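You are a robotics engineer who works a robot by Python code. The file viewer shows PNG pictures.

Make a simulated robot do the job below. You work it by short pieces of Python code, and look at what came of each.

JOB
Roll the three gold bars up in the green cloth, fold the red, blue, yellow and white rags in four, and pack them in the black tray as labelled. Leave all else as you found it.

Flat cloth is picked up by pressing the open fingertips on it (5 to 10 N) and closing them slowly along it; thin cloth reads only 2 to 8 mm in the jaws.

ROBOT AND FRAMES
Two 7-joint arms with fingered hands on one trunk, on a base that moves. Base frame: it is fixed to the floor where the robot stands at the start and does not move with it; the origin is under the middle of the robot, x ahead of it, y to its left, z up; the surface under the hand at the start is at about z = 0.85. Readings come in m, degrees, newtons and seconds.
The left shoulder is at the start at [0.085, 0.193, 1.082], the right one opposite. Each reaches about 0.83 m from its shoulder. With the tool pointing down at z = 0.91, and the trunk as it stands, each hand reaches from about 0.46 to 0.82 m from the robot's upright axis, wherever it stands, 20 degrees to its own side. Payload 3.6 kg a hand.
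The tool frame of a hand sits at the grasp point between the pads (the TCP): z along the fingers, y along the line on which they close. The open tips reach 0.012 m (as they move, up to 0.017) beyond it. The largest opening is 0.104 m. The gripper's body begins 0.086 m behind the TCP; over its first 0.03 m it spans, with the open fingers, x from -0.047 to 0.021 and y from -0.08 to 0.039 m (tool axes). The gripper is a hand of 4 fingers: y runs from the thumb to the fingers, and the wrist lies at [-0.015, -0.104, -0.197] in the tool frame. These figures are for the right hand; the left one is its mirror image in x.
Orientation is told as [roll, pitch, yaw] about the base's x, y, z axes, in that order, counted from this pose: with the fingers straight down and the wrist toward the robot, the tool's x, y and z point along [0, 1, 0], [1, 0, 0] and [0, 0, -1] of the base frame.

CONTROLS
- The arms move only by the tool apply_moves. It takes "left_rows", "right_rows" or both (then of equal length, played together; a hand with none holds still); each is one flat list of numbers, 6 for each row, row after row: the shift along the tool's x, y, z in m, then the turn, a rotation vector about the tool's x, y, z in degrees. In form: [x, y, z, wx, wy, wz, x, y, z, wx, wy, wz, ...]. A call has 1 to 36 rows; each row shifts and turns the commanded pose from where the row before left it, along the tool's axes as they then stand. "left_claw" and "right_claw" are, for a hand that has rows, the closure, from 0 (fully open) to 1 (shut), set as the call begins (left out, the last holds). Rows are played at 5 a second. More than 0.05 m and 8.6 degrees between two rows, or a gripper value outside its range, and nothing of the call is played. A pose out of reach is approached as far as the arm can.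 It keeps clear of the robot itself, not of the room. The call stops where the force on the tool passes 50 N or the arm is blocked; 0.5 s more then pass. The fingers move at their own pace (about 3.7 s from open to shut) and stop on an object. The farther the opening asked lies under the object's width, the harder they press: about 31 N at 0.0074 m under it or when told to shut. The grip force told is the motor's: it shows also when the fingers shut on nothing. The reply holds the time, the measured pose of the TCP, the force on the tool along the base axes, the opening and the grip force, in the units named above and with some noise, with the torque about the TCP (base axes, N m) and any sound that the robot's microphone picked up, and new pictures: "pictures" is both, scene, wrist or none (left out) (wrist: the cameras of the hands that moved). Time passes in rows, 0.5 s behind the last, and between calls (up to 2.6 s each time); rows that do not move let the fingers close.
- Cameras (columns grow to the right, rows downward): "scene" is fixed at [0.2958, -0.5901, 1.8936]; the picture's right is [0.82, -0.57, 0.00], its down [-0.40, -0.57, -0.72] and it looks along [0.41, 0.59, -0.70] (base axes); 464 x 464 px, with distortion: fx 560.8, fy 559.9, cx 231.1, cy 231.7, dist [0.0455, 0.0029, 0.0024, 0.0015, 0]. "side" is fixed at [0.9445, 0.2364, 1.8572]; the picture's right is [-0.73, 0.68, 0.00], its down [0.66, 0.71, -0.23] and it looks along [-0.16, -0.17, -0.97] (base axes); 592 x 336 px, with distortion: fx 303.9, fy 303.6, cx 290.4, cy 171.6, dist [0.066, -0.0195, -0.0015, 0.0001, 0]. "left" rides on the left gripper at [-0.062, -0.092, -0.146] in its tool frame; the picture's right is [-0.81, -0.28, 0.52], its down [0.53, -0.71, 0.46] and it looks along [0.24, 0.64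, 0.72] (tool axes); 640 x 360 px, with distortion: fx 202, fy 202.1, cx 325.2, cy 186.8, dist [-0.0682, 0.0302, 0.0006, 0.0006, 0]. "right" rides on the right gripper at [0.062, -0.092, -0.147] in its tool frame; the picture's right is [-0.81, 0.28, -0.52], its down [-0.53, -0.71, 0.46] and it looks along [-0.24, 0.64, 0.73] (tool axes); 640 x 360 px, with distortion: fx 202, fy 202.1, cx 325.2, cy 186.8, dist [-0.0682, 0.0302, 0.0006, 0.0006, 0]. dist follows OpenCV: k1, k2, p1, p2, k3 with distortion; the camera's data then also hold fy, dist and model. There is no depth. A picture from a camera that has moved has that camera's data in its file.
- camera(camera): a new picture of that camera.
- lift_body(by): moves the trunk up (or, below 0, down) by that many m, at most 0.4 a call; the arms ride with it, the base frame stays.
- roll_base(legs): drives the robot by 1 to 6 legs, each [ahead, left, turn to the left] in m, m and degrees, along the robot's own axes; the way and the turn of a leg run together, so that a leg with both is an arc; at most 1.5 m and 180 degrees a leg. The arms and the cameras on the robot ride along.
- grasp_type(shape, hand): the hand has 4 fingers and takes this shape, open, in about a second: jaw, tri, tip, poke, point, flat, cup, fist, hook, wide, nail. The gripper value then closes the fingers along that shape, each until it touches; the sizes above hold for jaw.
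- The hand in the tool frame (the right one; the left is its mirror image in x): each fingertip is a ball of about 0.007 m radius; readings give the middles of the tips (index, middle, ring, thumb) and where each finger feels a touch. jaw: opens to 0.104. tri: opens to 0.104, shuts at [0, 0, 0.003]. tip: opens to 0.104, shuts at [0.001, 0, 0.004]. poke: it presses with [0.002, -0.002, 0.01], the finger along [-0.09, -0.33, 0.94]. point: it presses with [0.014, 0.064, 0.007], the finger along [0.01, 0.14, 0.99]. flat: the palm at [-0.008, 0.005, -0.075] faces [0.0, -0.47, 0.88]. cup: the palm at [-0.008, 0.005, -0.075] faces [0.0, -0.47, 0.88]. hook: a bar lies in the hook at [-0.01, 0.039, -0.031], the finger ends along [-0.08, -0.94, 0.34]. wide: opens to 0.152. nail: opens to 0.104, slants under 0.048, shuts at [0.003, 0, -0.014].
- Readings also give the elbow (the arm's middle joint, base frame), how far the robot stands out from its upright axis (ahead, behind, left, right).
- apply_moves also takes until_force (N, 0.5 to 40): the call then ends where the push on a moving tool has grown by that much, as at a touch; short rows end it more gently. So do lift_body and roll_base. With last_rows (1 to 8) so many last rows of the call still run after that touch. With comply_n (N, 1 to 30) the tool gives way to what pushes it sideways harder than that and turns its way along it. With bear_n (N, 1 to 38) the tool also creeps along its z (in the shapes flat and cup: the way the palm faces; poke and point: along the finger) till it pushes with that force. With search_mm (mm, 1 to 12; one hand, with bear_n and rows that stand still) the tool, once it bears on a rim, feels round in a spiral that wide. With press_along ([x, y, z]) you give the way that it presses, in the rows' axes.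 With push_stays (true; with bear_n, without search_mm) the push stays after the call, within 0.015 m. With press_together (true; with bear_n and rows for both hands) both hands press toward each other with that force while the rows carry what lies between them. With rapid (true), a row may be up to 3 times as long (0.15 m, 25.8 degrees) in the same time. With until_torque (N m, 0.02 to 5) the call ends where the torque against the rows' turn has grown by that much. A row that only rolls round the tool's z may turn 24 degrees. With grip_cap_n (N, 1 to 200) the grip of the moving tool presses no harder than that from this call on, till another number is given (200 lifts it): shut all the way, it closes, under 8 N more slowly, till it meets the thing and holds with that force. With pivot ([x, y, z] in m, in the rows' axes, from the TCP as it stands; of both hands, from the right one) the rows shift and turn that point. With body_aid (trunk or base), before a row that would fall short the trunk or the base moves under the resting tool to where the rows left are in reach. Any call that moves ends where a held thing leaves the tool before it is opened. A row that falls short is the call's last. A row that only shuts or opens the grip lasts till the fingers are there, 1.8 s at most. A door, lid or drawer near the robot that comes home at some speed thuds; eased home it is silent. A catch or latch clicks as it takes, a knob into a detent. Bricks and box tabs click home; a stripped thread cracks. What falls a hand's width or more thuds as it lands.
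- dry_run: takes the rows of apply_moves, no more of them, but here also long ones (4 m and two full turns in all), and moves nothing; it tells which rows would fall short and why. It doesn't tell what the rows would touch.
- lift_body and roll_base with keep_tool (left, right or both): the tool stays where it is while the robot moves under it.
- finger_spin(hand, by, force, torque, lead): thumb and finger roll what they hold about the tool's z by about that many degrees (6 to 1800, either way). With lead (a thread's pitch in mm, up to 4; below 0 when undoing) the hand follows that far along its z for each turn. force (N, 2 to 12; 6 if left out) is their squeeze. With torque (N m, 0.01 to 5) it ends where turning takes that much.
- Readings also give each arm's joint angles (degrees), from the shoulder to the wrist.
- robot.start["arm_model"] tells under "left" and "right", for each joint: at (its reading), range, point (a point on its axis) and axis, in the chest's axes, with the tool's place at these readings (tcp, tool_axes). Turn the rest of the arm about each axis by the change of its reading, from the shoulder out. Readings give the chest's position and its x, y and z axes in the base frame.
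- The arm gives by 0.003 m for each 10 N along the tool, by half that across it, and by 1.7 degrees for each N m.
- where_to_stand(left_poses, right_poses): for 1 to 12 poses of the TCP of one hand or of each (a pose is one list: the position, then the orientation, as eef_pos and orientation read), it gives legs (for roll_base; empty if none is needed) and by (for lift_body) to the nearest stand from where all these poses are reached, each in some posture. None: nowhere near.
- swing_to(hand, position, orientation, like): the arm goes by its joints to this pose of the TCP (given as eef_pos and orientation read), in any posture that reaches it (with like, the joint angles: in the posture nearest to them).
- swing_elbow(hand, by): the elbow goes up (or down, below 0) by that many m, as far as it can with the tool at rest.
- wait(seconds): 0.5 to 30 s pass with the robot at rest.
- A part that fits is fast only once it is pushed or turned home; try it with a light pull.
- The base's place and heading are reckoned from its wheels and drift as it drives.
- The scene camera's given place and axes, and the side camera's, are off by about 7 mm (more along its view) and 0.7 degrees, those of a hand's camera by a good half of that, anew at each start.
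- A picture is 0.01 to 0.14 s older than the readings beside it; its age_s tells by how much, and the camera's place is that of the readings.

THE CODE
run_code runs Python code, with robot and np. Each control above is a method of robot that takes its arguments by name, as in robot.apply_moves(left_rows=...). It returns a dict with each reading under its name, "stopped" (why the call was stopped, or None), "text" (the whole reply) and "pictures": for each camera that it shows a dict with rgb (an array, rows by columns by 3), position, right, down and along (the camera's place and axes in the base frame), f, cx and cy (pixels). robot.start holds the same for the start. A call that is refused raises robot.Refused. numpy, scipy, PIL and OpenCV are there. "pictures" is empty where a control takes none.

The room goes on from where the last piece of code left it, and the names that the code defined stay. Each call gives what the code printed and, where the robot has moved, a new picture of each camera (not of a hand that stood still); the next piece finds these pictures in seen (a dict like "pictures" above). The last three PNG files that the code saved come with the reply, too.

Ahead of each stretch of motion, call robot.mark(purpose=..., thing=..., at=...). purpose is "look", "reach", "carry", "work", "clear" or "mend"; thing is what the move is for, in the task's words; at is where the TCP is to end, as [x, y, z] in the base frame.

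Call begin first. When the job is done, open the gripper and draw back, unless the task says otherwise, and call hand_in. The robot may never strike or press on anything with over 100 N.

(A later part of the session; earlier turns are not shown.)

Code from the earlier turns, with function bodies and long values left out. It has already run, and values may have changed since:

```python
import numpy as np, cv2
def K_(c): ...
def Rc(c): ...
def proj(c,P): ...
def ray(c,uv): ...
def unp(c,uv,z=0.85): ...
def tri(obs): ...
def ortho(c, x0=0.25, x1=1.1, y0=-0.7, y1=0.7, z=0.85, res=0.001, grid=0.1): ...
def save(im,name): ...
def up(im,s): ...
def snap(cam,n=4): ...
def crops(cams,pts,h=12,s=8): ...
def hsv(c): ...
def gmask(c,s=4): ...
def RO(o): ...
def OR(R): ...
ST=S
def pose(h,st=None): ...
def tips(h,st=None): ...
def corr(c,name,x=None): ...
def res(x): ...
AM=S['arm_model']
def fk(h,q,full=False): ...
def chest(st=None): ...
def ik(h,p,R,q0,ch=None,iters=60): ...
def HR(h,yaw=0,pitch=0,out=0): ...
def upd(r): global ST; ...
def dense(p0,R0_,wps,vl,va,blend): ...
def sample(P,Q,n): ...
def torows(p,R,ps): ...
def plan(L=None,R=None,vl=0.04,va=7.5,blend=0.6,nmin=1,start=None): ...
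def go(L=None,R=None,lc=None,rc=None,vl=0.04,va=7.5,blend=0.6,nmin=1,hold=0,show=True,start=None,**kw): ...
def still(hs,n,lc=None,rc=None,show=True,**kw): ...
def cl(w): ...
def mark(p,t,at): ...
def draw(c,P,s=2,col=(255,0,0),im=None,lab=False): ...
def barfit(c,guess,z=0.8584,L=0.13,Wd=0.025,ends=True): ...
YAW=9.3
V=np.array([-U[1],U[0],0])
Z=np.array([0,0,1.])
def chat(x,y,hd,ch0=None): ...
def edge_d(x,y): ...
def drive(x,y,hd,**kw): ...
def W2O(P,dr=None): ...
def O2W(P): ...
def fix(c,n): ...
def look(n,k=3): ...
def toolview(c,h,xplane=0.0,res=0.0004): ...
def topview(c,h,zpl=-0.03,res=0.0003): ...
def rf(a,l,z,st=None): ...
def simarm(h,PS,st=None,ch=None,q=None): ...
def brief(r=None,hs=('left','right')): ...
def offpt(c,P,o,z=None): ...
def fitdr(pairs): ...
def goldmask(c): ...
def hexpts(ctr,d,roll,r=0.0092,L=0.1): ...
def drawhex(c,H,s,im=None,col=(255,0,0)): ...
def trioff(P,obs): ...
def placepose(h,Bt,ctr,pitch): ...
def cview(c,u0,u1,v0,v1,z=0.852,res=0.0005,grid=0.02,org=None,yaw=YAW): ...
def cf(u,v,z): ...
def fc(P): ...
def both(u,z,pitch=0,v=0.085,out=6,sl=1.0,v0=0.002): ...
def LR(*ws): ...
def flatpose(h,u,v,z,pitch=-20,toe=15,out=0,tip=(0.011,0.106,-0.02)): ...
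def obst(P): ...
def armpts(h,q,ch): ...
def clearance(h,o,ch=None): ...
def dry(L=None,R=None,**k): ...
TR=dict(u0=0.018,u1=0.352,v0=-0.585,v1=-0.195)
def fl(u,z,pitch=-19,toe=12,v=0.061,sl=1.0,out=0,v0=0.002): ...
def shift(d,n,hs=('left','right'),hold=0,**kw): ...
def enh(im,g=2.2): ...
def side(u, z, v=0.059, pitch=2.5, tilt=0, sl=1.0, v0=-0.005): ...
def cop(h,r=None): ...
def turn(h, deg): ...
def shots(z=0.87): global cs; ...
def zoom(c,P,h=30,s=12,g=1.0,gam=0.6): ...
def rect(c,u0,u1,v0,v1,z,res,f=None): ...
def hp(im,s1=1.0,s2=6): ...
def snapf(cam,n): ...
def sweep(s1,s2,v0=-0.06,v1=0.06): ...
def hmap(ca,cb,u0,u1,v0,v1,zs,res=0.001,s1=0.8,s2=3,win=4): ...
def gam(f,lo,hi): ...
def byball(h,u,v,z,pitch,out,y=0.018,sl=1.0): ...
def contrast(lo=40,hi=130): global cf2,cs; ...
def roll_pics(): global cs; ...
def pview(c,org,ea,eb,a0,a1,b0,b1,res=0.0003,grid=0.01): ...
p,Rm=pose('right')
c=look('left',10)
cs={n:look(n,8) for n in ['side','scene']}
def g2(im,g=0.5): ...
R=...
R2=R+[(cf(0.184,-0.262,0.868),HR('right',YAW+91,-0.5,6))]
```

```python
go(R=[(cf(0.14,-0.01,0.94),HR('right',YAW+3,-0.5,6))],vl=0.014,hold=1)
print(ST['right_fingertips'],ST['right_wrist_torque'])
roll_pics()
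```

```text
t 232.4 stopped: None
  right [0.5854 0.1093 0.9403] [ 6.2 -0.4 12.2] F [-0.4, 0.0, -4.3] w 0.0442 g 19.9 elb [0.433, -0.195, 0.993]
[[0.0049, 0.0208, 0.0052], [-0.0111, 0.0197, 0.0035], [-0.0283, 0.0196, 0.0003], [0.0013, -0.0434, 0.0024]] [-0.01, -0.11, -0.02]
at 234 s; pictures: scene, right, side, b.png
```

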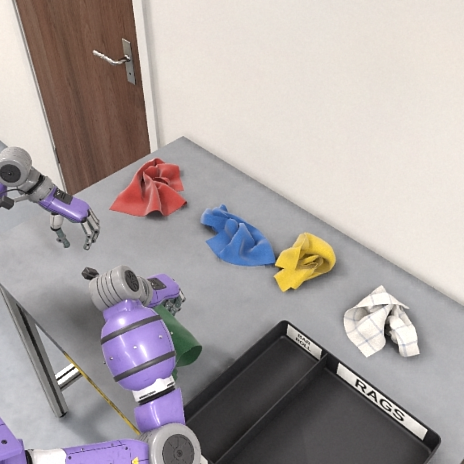

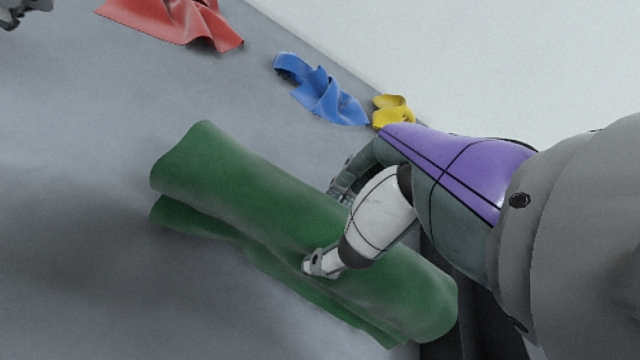

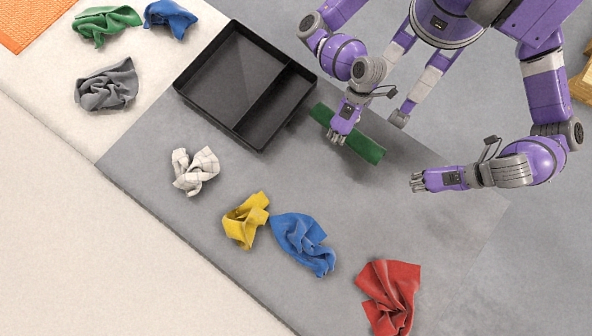

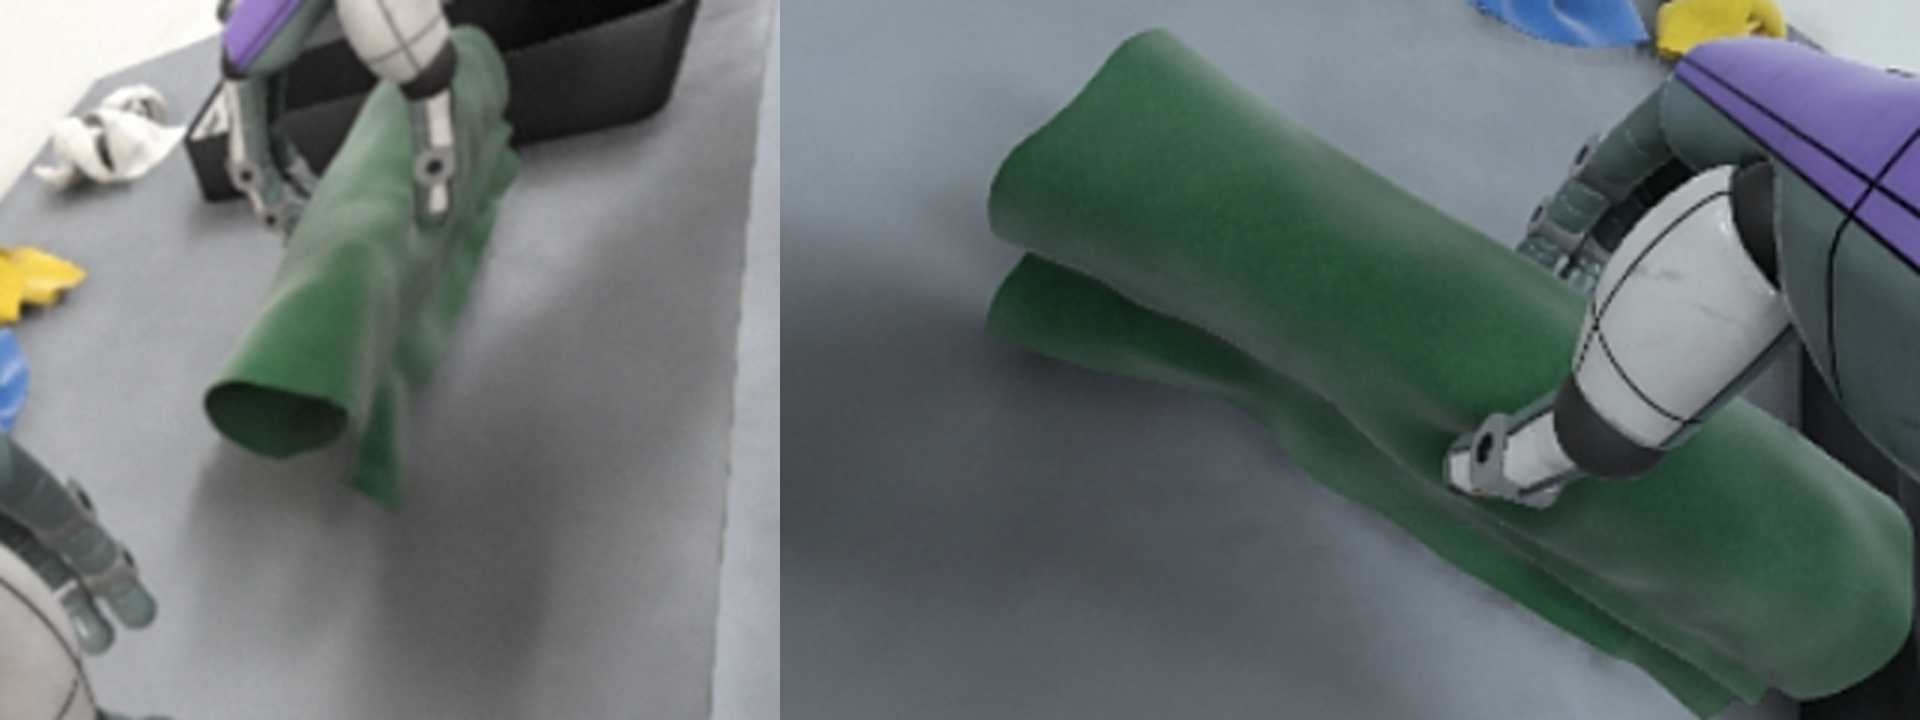

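```python
c=snapf('left',20); d=snapf('right',12); e=snapf('scene',16)
a=gam(cv2.resize(c['f32'][60:180,335:465,1],None,fx=7,fy=7,interpolation=cv2.INTER_LANCZOS4),25,150)
b=gam(cv2.resize(d['f32'][140:360,130:460,1],None,fx=3.8,fy=3.8,interpolation=cv2.INTER_LANCZOS4),25,120)
save(np.dstack([a]*3),'a'); save(np.dstack([b]*3),'b')
save(gam(cv2.resize(e['f32'][300:390,150:230],None,fx=9,fy=9,interpolation=cv2.INTER_LANCZOS4),10,170),'c')
```

```text
at 234 s; pictures: a.png, b.png, c.png
```

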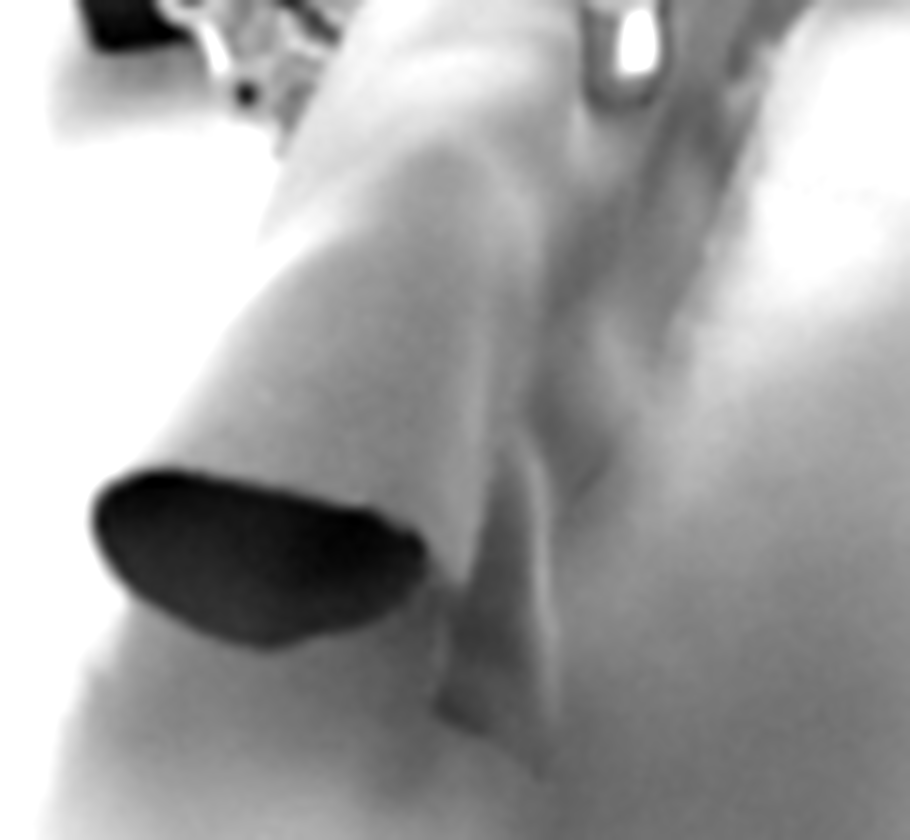

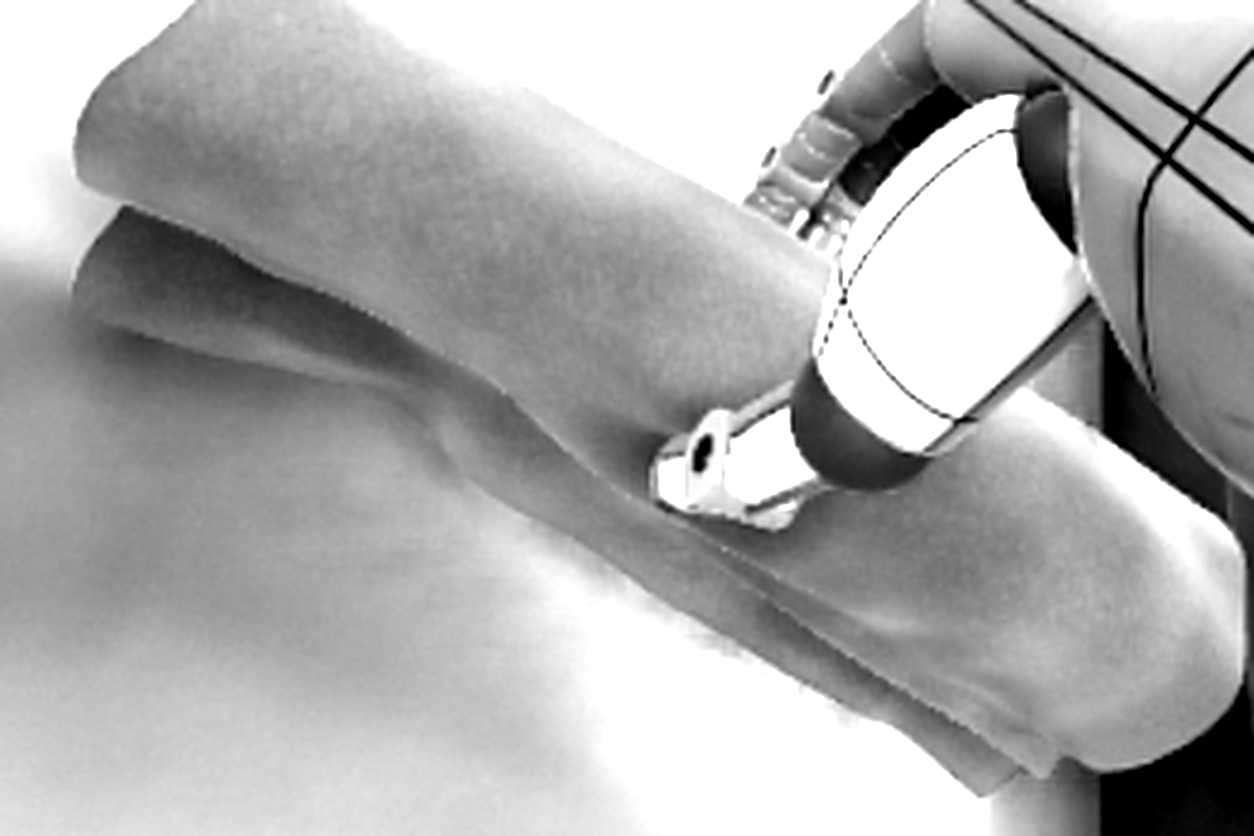

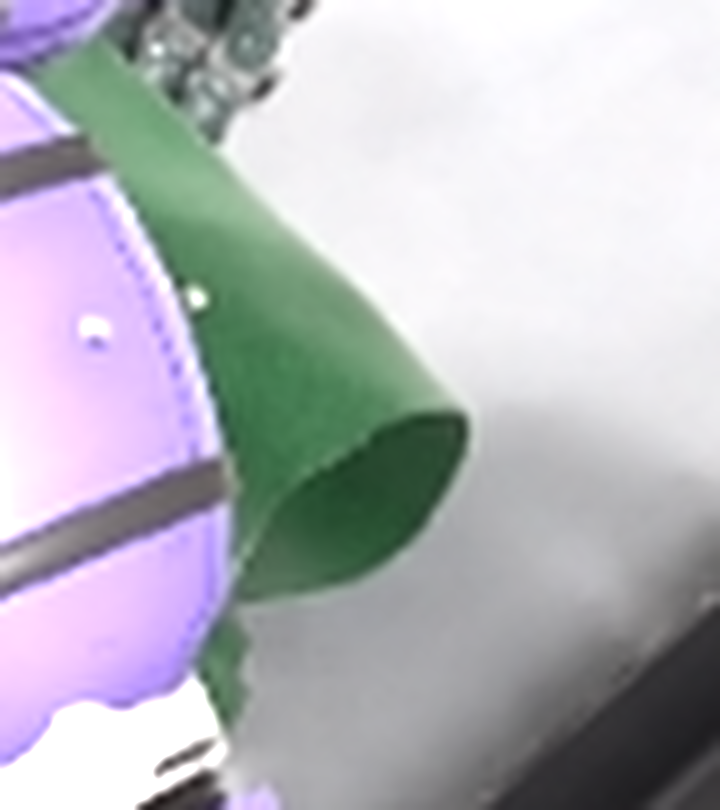

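```python
R=[(cf(0.165,-0.045,0.962),HR('right',YAW+45,-1,6)),(cf(0.184,-0.12,0.962),HR('right',YAW+91,-4,6)),(cf(0.184,-0.228,0.955),HR('right',YAW+91,-8,6))]
if dry(R=R,vl=0.02,va=6):
    go(R=R,vl=0.02,va=6,hold=1)
print(ST['right_fingertips'],ST['right_wrist_torque'])
cs={n:look(n,8) for n in ['left','right','side','scene']}
save(g2(cv2.resize(cs['right']['rgb'],None,fx=2,fy=2,interpolation=cv2.INTER_CUBIC),0.6),'a')
save(np.hstack([g2(cview(cs[n],-0.02,0.39,-0.40,-0.12,z=0.911,res=0.0007),0.6) for n in ['right','side','scene']]),'b')
print(fc(cs['right']['position']))
```

```text
24 rows: every row is in reach
   right low elbow [ 0.433 -0.196  0.993] end q [  96.   36.  -38.   55.   99. -104.  -72.] err 0.0002 clear (np.float64(0.057), 'elbow', 'tray', 0)
t 238.8 stopped: None
  right [ 0.6649 -0.0987  0.9546] [  5.9  -7.7 100.4] F [-0.4, -0.2, -4.1] w 0.0442 g 19.7 elb [0.444, -0.264, 1.069]
[[0.0046, 0.0208, 0.0046], [-0.0111, 0.0197, 0.0035], [-0.0279, 0.0203, 0.0012], [0.0013, -0.0434, 0.0024]] [0.07, -0.06, -0.04]
[ 0.1416 -0.3445  1.0885]
at 241 s; pictures: scene, right, side, a.png, b.png
```

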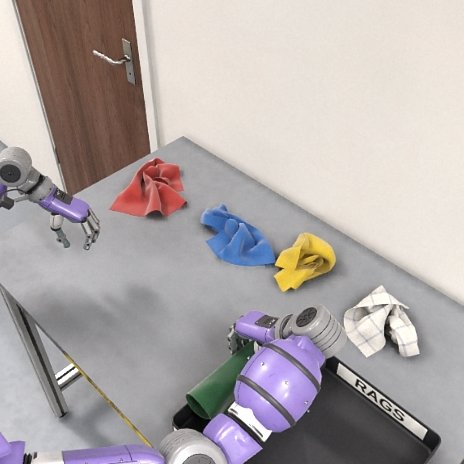

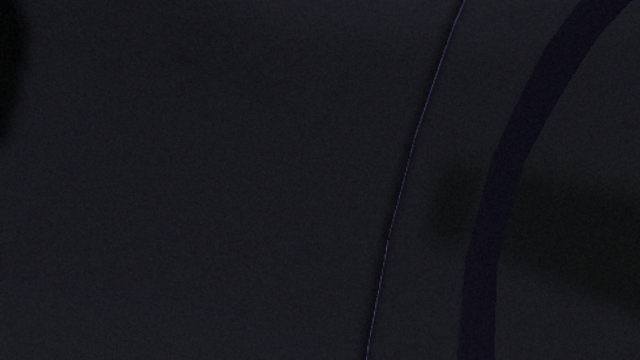

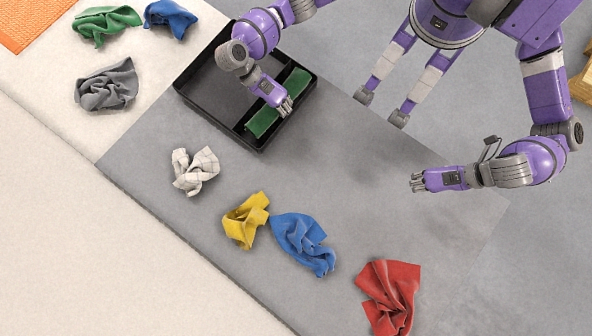

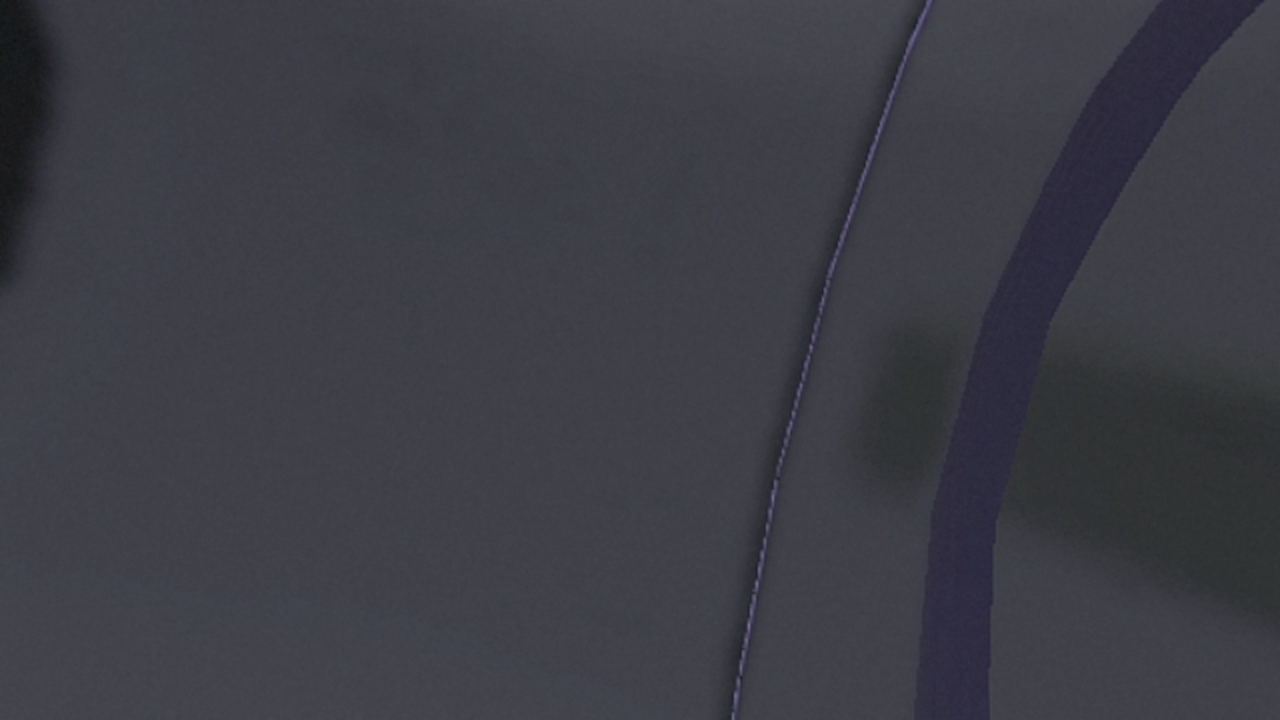

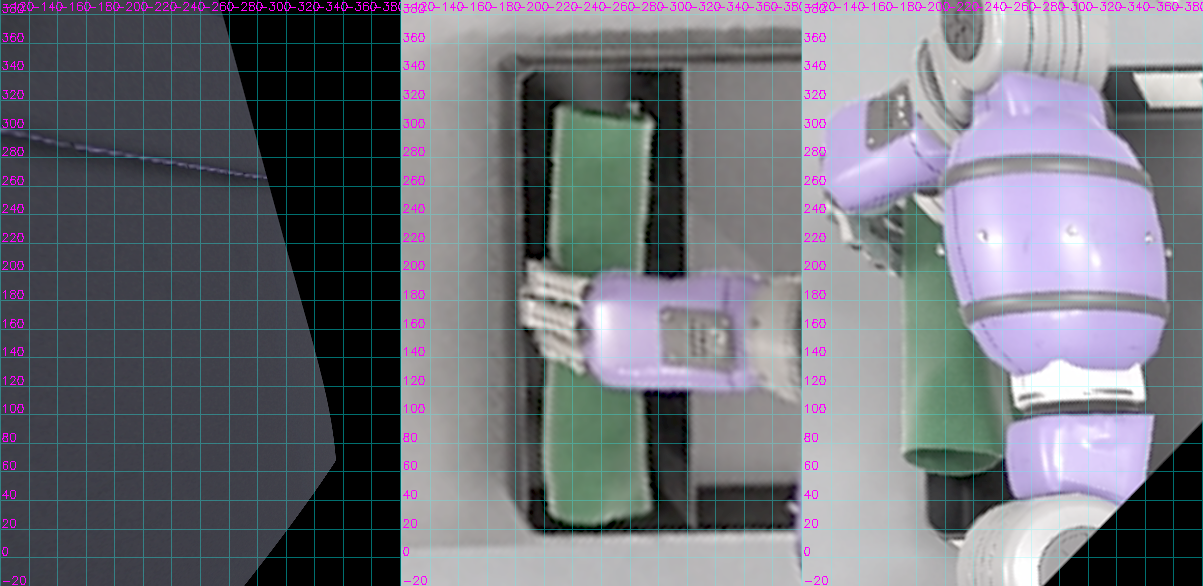

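```python
c=snapf('side',30); e=snapf('scene',20)
def prof(c,us,z,v0=-0.35,v1=-0.17):
    r,u_,vs=rect(c,us[0],us[1],v0,v1,z,0.0005,c['f32'].mean(-1)); return r.mean(0),vs
def plot(curves,vs,h=260):
    im=np.full((h,len(vs)*3,3),255,np.uint8)
    for g in np.arange(np.ceil(vs[-1]/0.01)*0.01,vs[0],0.01):
        x=int((vs[0]-g)/0.0005*3); cv2.line(im,(x,0),(x,h),(200,200,200),1); cv2.putText(im,'%d'%round(g*1000),(x+1,10),0,0.38,(0,0,0),1)
    for cu,col in zip(curves,[(255,0,0),(0,150,0),(0,0,255),(200,0,200)]):
        cv2.polylines(im,[np.stack([np.arange(len(vs))*3,h-np.sqrt(np.maximum(cu,0)/200)*h],1).astype(np.int32)],False,col,1)
    return im
old=fix(dict(seen['side']),'side')
A=[prof(c,u,0.911) for u in [(0.322,0.335),(0.21,0.24),(0.06,0.10)]]
B=[prof(e,u,0.911) for u in [(0.03,0.05)]]
save(plot([a[0] for a in A]+[B[0][0]],A[0][1]),'a')
im=g2(cview(c,0.0,0.36,-0.33,-0.16,z=0.965,res=0.0004),0.7)
p,Rm=pose('right')
P=[p+Rm@np.array(t) for t in [(0.006,0.051,-0.03),(-0.028,0.051,-0.03),(0.006,0.043,-0.003)]]+list(tips('right'))
im2=draw(c,np.array(P),s=6)[6*60:6*160,6*230:6*330]
save(im,'b'); save(im2,'c'); print([fc(x).round(4) for x in P])
```

```text
[array([ 0.1813, -0.182 ,  0.9916]), array([ 0.2151, -0.1809,  0.9882]), array([ 0.1787, -0.1864,  0.9639]), array([ 0.1797, -0.2074,  0.9533]), array([ 0.1954, -0.2081,  0.9527]), array([ 0.2123, -0.2072,  0.9533]), array([ 0.1844, -0.2711,  0.9466])]
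at 241 s; pictures: a.png, b.png, c.png
```

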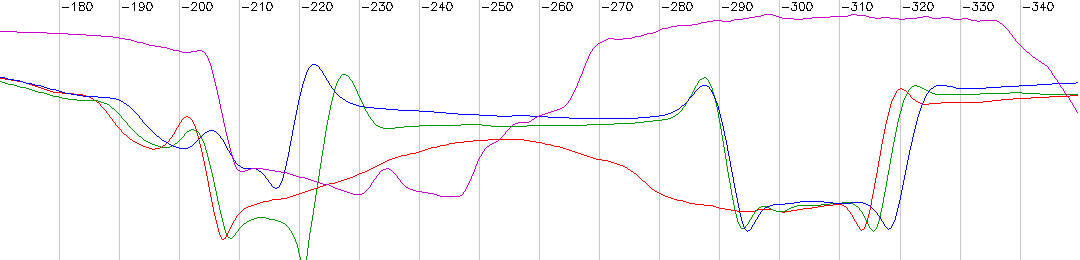

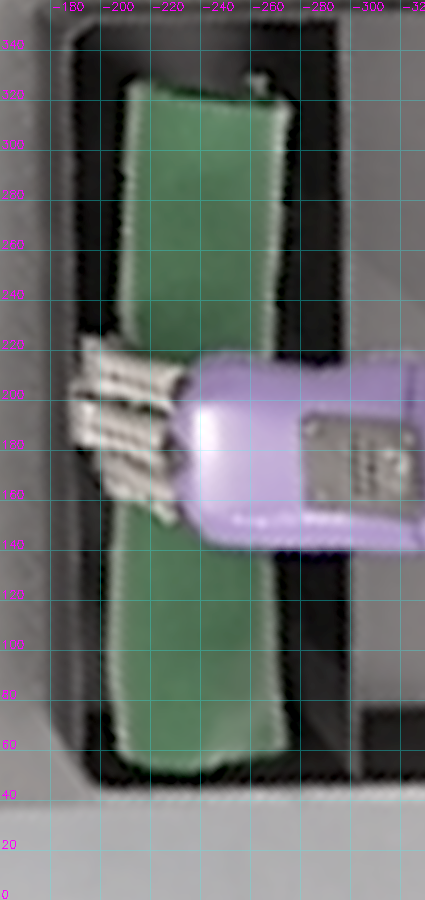

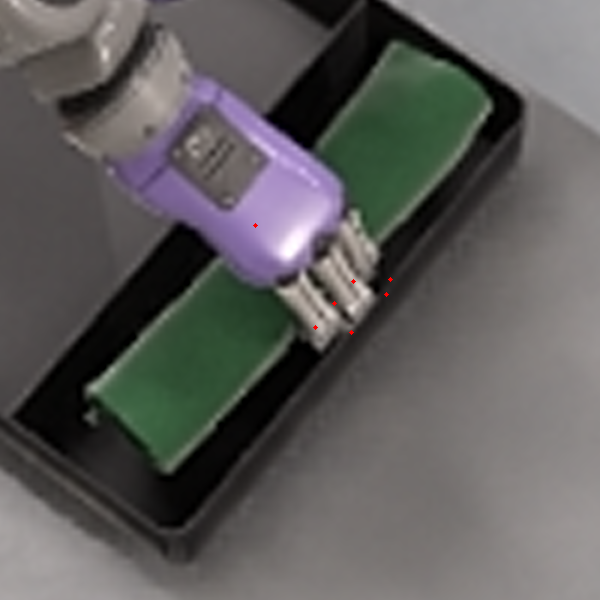

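```python
Y=YAW+91.3
R=[(cf(0.183,-0.229,0.925),HR('right',Y,-8,6)),(cf(0.183,-0.245,0.914),HR('right',Y,-7,6)),(cf(0.183,-0.256,0.902),HR('right',Y,-5,6)),(cf(0.183,-0.260,0.885),HR('right',Y,-2,6)),(cf(0.183,-0.260,0.865),HR('right',Y,-0.5,6),0.7)]
if dry(R=R,vl=0.005,blend=0.3):
    go(R=R,vl=0.005,blend=0.3,until_force=3.5)
print(fc(pose('right')[0]),ST['right_fingertips'],ST['right_wrist_torque'],cop('right'))
cs={n:look(n,8) for n in ['right','side','scene']}
save(np.hstack([g2(cview(cs[n],-0.02,0.39,-0.40,-0.12,z=0.875,res=0.0007),0.6) for n in ['side','scene']]),'b')
```

```text
24 rows: every row is in reach
   right low elbow [ 0.436 -0.265  1.045] end q [ 91.  36. -42.  50.  92. -99. -82.] err 0.0001 clear (np.float64(0.061), 'j7', 'tray', 23)
t 246.2 stopped: stopped in row 24 (right hand): the force on the tool changed by as much as was asked; the commanded pose now lies on the row's line, as far along as the tool got
  right [ 0.6673 -0.1295  0.868 ] [  6.   -1.1 100.7] F [-0.4, -0.2, -2.1] w 0.0444 g 19.0 elb [0.435, -0.264, 1.044]
[ 0.1825 -0.2592  0.868 ] [[0.0046, 0.0208, 0.0046], [-0.0111, 0.0197, 0.0035], [-0.0279, 0.0203, 0.0012], [0.0013, -0.0434, 0.0024]] [0.05, -0.05, -0.04] [ 0.0261 -0.0218]
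at 246 s; pictures: scene, right, side, b.png
```

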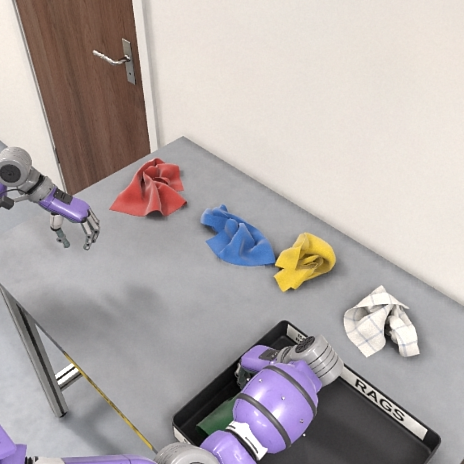

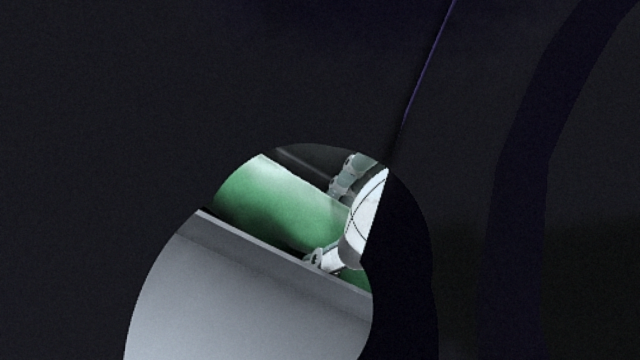

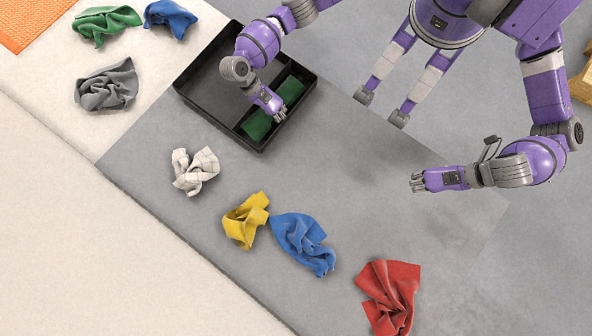

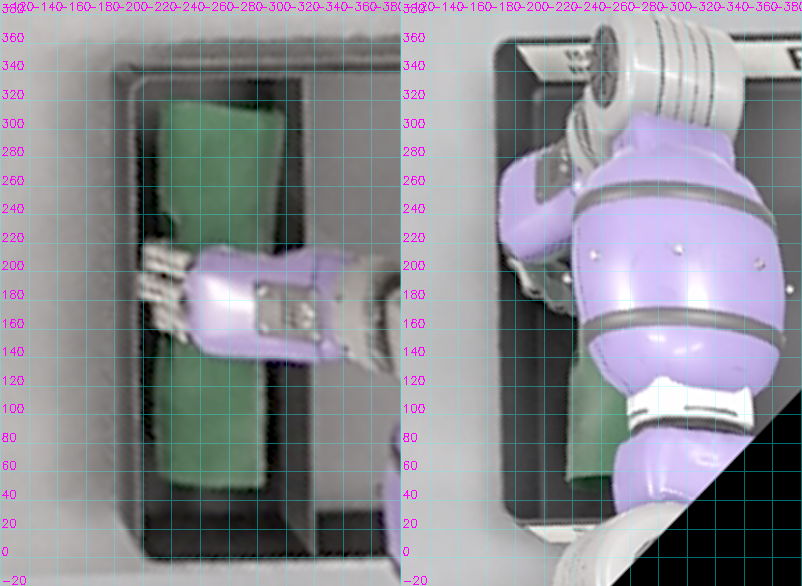

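```python
mark('clear','bar roll',cf(0.17,-0.25,0.98))
shift(-0.004*V,3,hs=('right',),hold=1,right_claw=cl(0.055))
print(fc(pose('right')[0]),ST['right_fingertips'],ST['right_wrist_torque'],cop('right'))
```

```text
t 247.1 stopped: None
  right [ 0.6683 -0.1343  0.8674] [  6.   -1.  100.6] F [-0.5, -1.5, -0.5] w 0.0541 g 0.0 elb [0.436, -0.264, 1.045]
     right_touch : [None, [-0.0116, 0.0651, -0.0354], None, [0.0012, -0.0505, -0.0389]]
[ 0.1827 -0.2641  0.8674] [[0.0064, 0.0365, 0.0045], [-0.0114, 0.0356, 0.004], [-0.0283, 0.0357, -0.0001], [0.0003, -0.0339, 0.0031]] [0.0, -0.06, -0.08] [-0.0282 -0.0201]
at 247 s; pictures: scene, right, side
```

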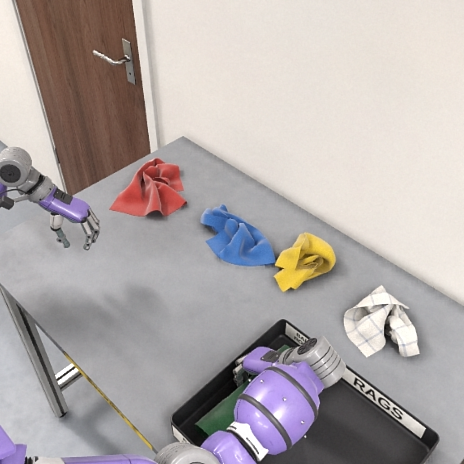

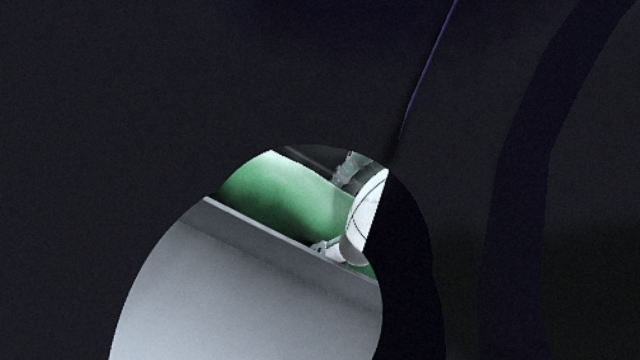

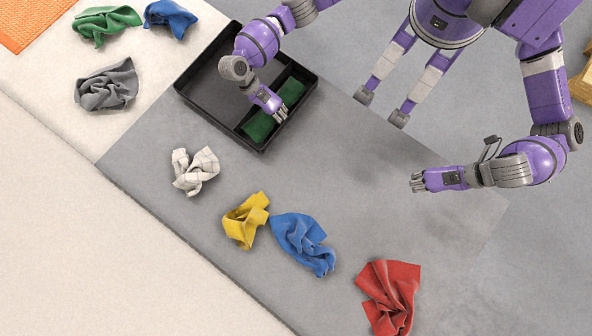

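```python
shift(0.03*Z,7,hs=('right',),until_force=5)
print(fc(pose('right')[0]),ST['right_fingertips'],ST['right_wrist_torque'])
cs={n:look(n,8) for n in ['right','side','scene']}
save(np.hstack([g2(cview(cs[n],-0.02,0.39,-0.62,-0.16,z=0.911,res=0.0007),0.6) for n in ['side','scene']]),'b')
```

```text
t 249.2 stopped: None
  right [ 0.6686 -0.1329  0.8983] [  6.   -1.  100.7] F [-0.6, -0.3, 0.1] w 0.0575 g 0.1 elb [0.438, -0.267, 1.056]
[ 0.1832 -0.2628  0.8983] [[0.0063, 0.0344, 0.0039], [-0.0107, 0.0356, 0.0029], [-0.0283, 0.0357, -0.0001], [-0.0001, -0.0371, 0.0028]] [0.04, -0.08, -0.05]
at 249 s; pictures: scene, right, side, b.png
```

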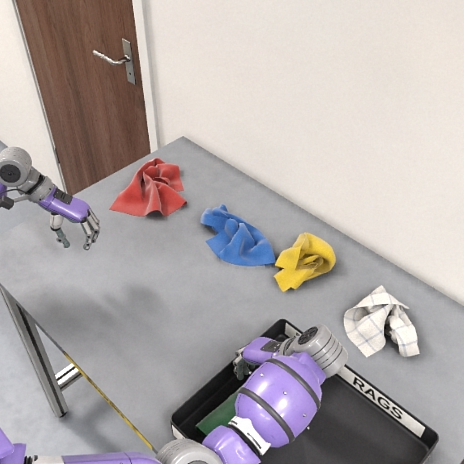

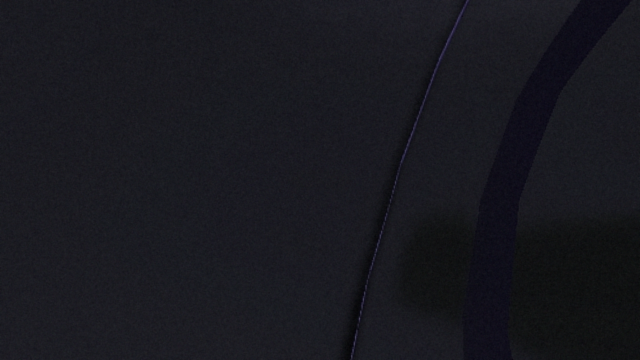

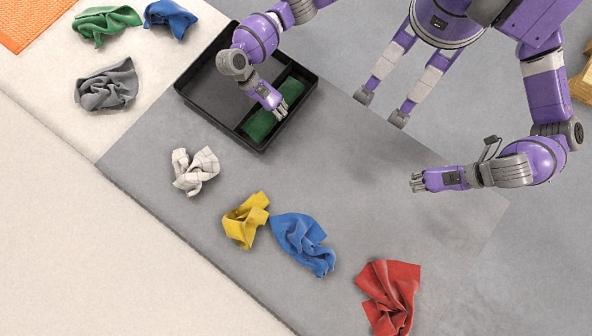

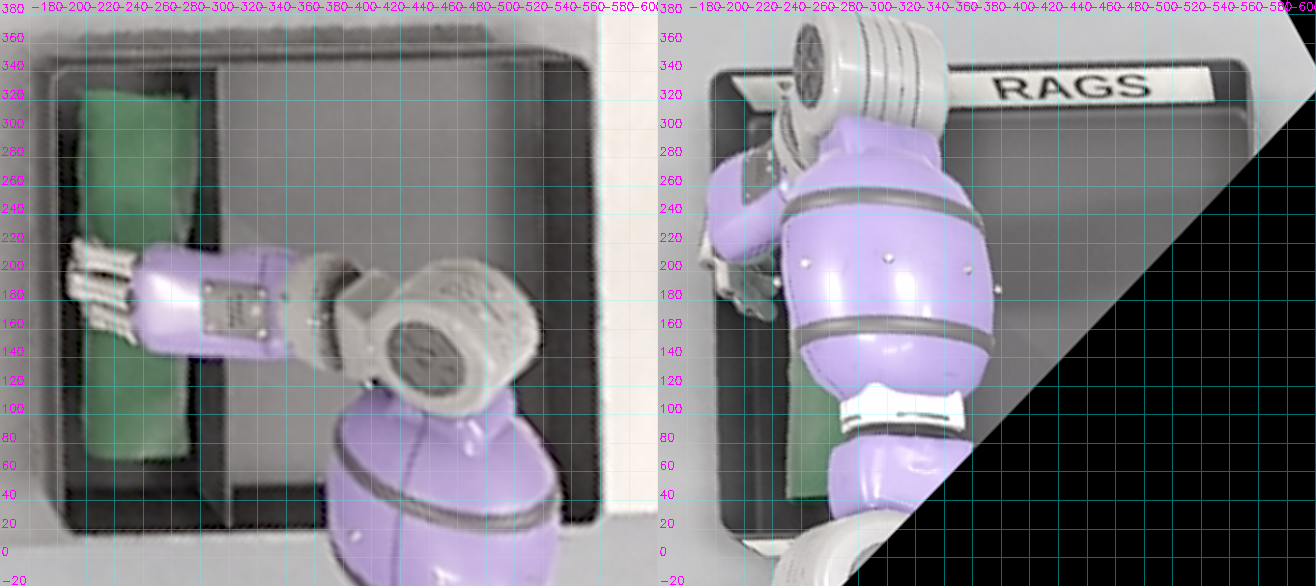

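```python
R=[(cf(0.183,-0.262,0.935),HR('right',YAW+91,-1,6),0.7),(cf(0.17,-0.235,0.975),HR('right',YAW+65,0,6)),(cf(0.15,-0.15,0.99),HR('right',YAW+5,0,6))]
if dry(R=R,vl=0.03):
    go(R=R,vl=0.03)
cs={n:look(n,10) for n in ['right','side','scene']}
save(np.hstack([g2(cview(cs[n],-0.02,0.39,-0.40,-0.12,z=0.87,res=0.0006),0.55) for n in ['right','side','scene']]),'b')
```

```text
17 rows: every row is in reach
   right low elbow [ 0.408 -0.31   1.042] end q [ 86.  45. -41. 117.  52. -93.  48.] err 0.0001 clear (np.float64(0.088), 'bulb', 'tray', 0)
t 253.1 stopped: None
  right [ 0.6174 -0.0267  0.9901] [ 5.7  0.1 14.4] F [-0.4, -0.2, 0.1] w 0.0557 g 0.1 elb [0.408, -0.306, 1.039]
at 253 s; pictures: scene, right, side, b.png
```

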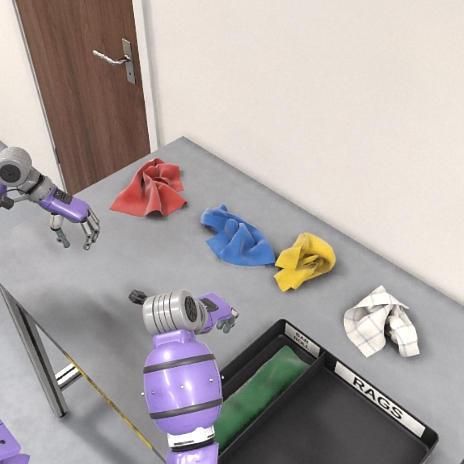

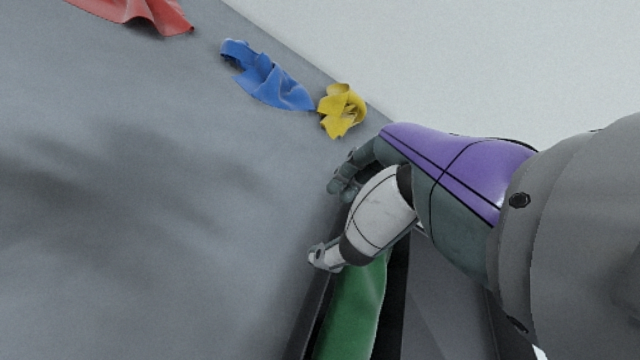

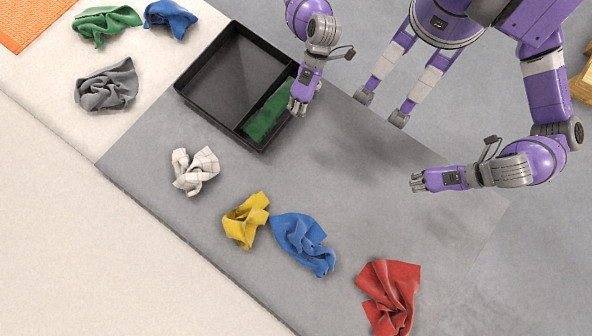

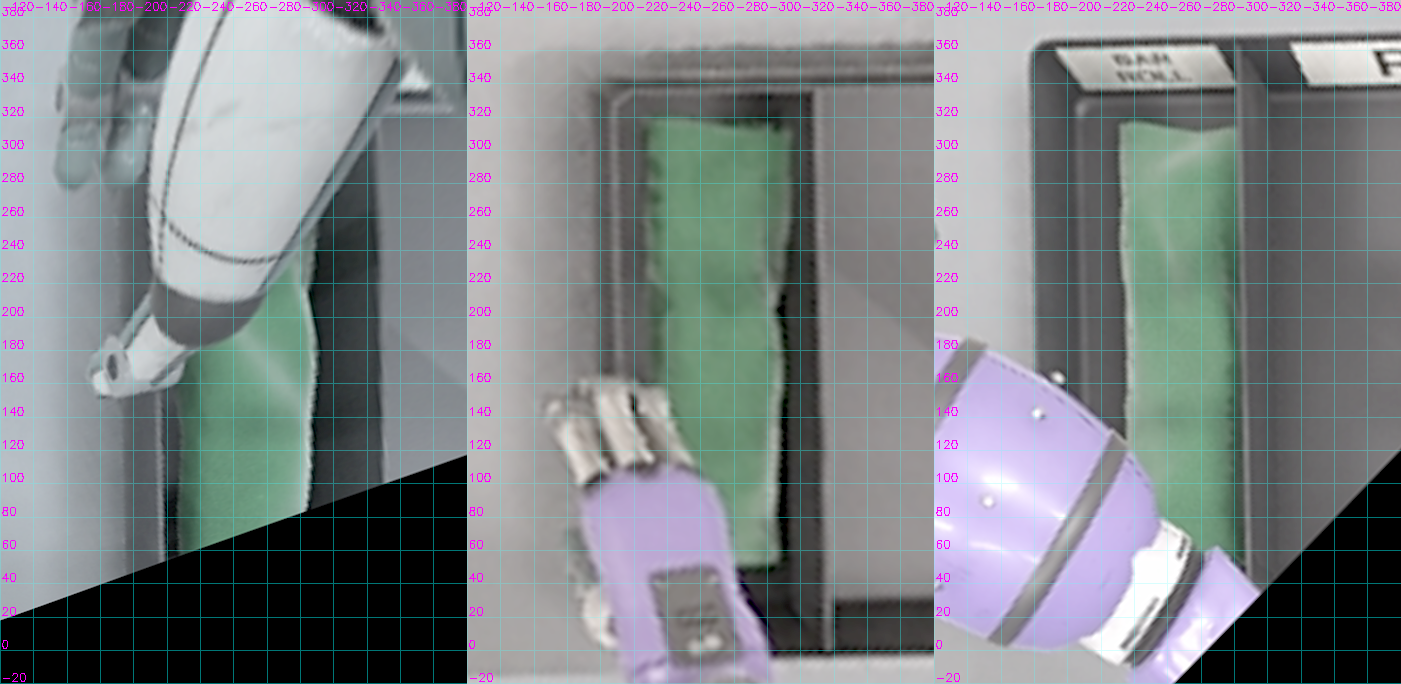

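```python
cs={n:look(n,24) for n in ['side','scene']}
save(np.hstack([cview(cs[n],0.28,0.62,0.24,0.56,z=0.856,res=0.0005) for n in cs]),'a')
save(np.hstack([cview(cs[n],0.37,0.66,-0.20,0.25,z=0.856,res=0.0006) for n in cs]),'b')
save(np.hstack([cview(cs[n],0.39,0.66,-0.48,-0.22,z=0.856,res=0.0004) for n in cs]),'c')
```

```text
at 253 s; pictures: a.png, b.png, c.png
```

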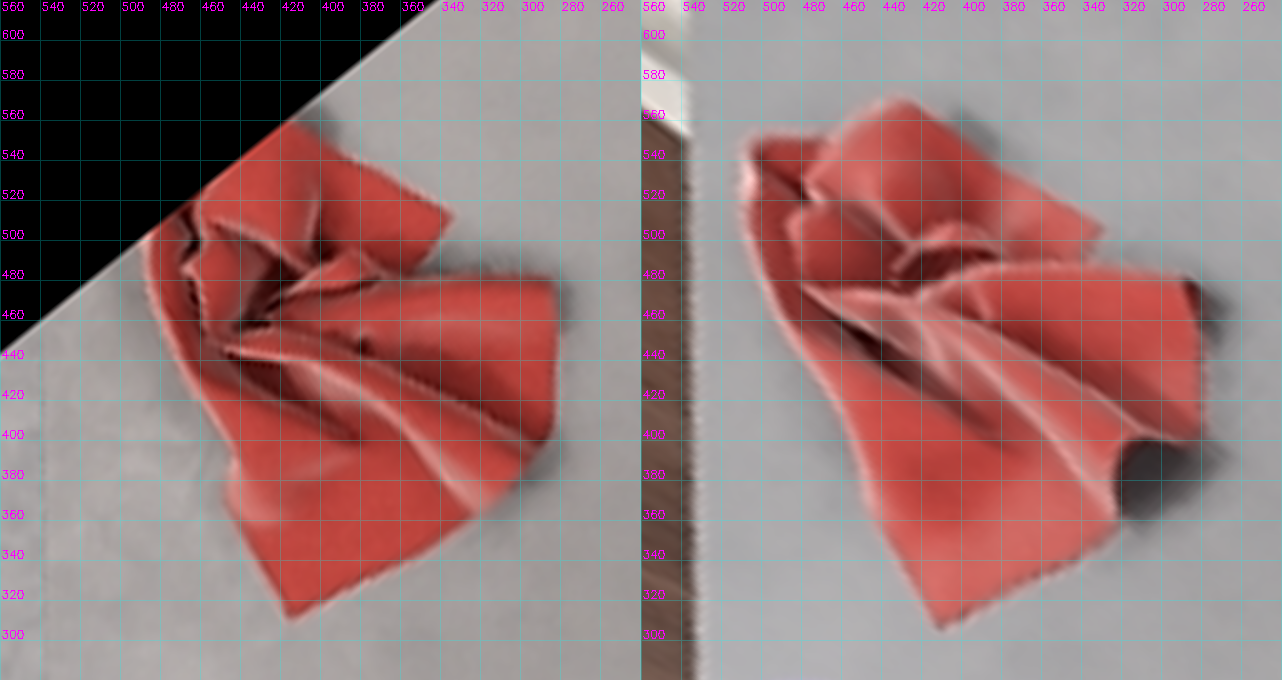

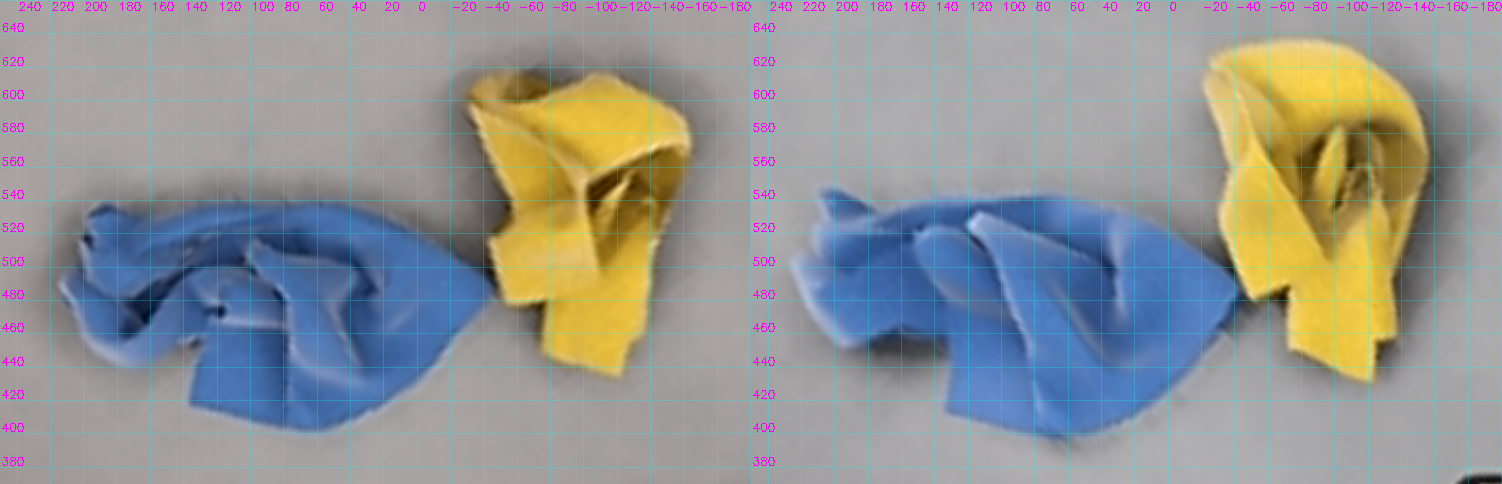

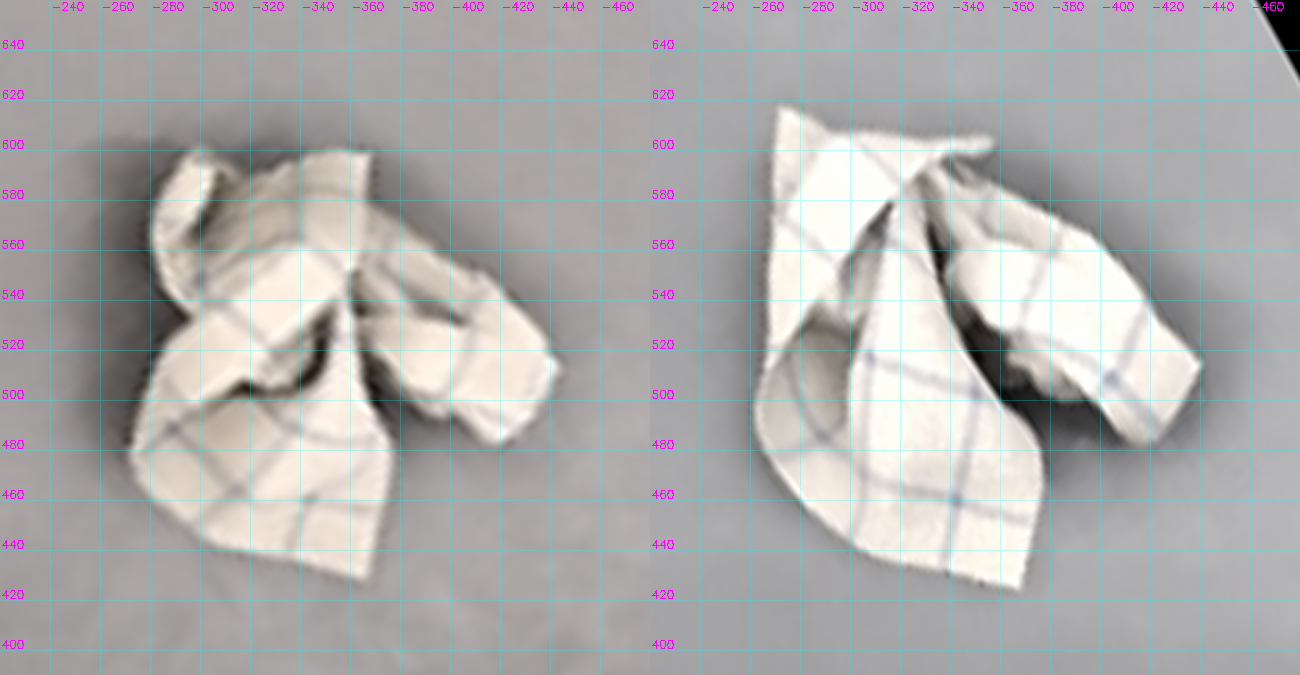

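```python
print(ST['stands out'],AM['right']['range'],AM['left']['range'])
def stand(u,v,hd,**kw):
    p=cf(u,v,0); return drive(p[0],p[1],YAW+hd,**kw)
mark('reach','red rag',cf(0.40,0.20,0.99))
stand(-0.17,0.17,20)
print(fc(pose('left')[0]),fc(pose('right')[0]))
cs={n:look(n,10) for n in ['left','right','side','scene']}
save(cv2.resize(cs['right']['rgb'],None,fx=2,fy=2,interpolation=cv2.INTER_CUBIC),'a')
save(cv2.resize(cs['left']['rgb'],None,fx=2,fy=2,interpolation=cv2.INTER_CUBIC),'b')
```

```text
[0.6, 0.26, 0.52, 0.48] [[-66.0, 170.0], [-23.0, 147.0], [-147.0, 147.0], [2.0, 144.0], [-164.0, 164.0], [-115.0, 115.0], [-172.0, 172.0]] [[-66.0, 170.0], [-23.0, 147.0], [-147.0, 147.0], [2.0, 144.0], [-164.0, 164.0], [-115.0, 115.0], [-172.0, 172.0]]
t 255.3 stopped: None
  left [0.5797 0.6937 0.9688] [ -6.2   0.1 -16.8] F [-0.3, -0.1, 0.1] w 0.0301 g 0.1 elb [0.231, 0.733, 1.037]
  right [0.7951 0.3547 0.9895] [ 5.6  0.2 33.2] F [-0.4, -0.1, 0.1] w 0.0557 g 0.1 elb [0.685, 0.022, 1.039]
[0.2513, 0.2369, 28.4] [0.2981, 0.2651, 1.1624]
[0.2291 0.5673 0.9688] [0.3869 0.198  0.9895]
at 255 s; pictures: scene, right, left, side, a.png, b.png
```

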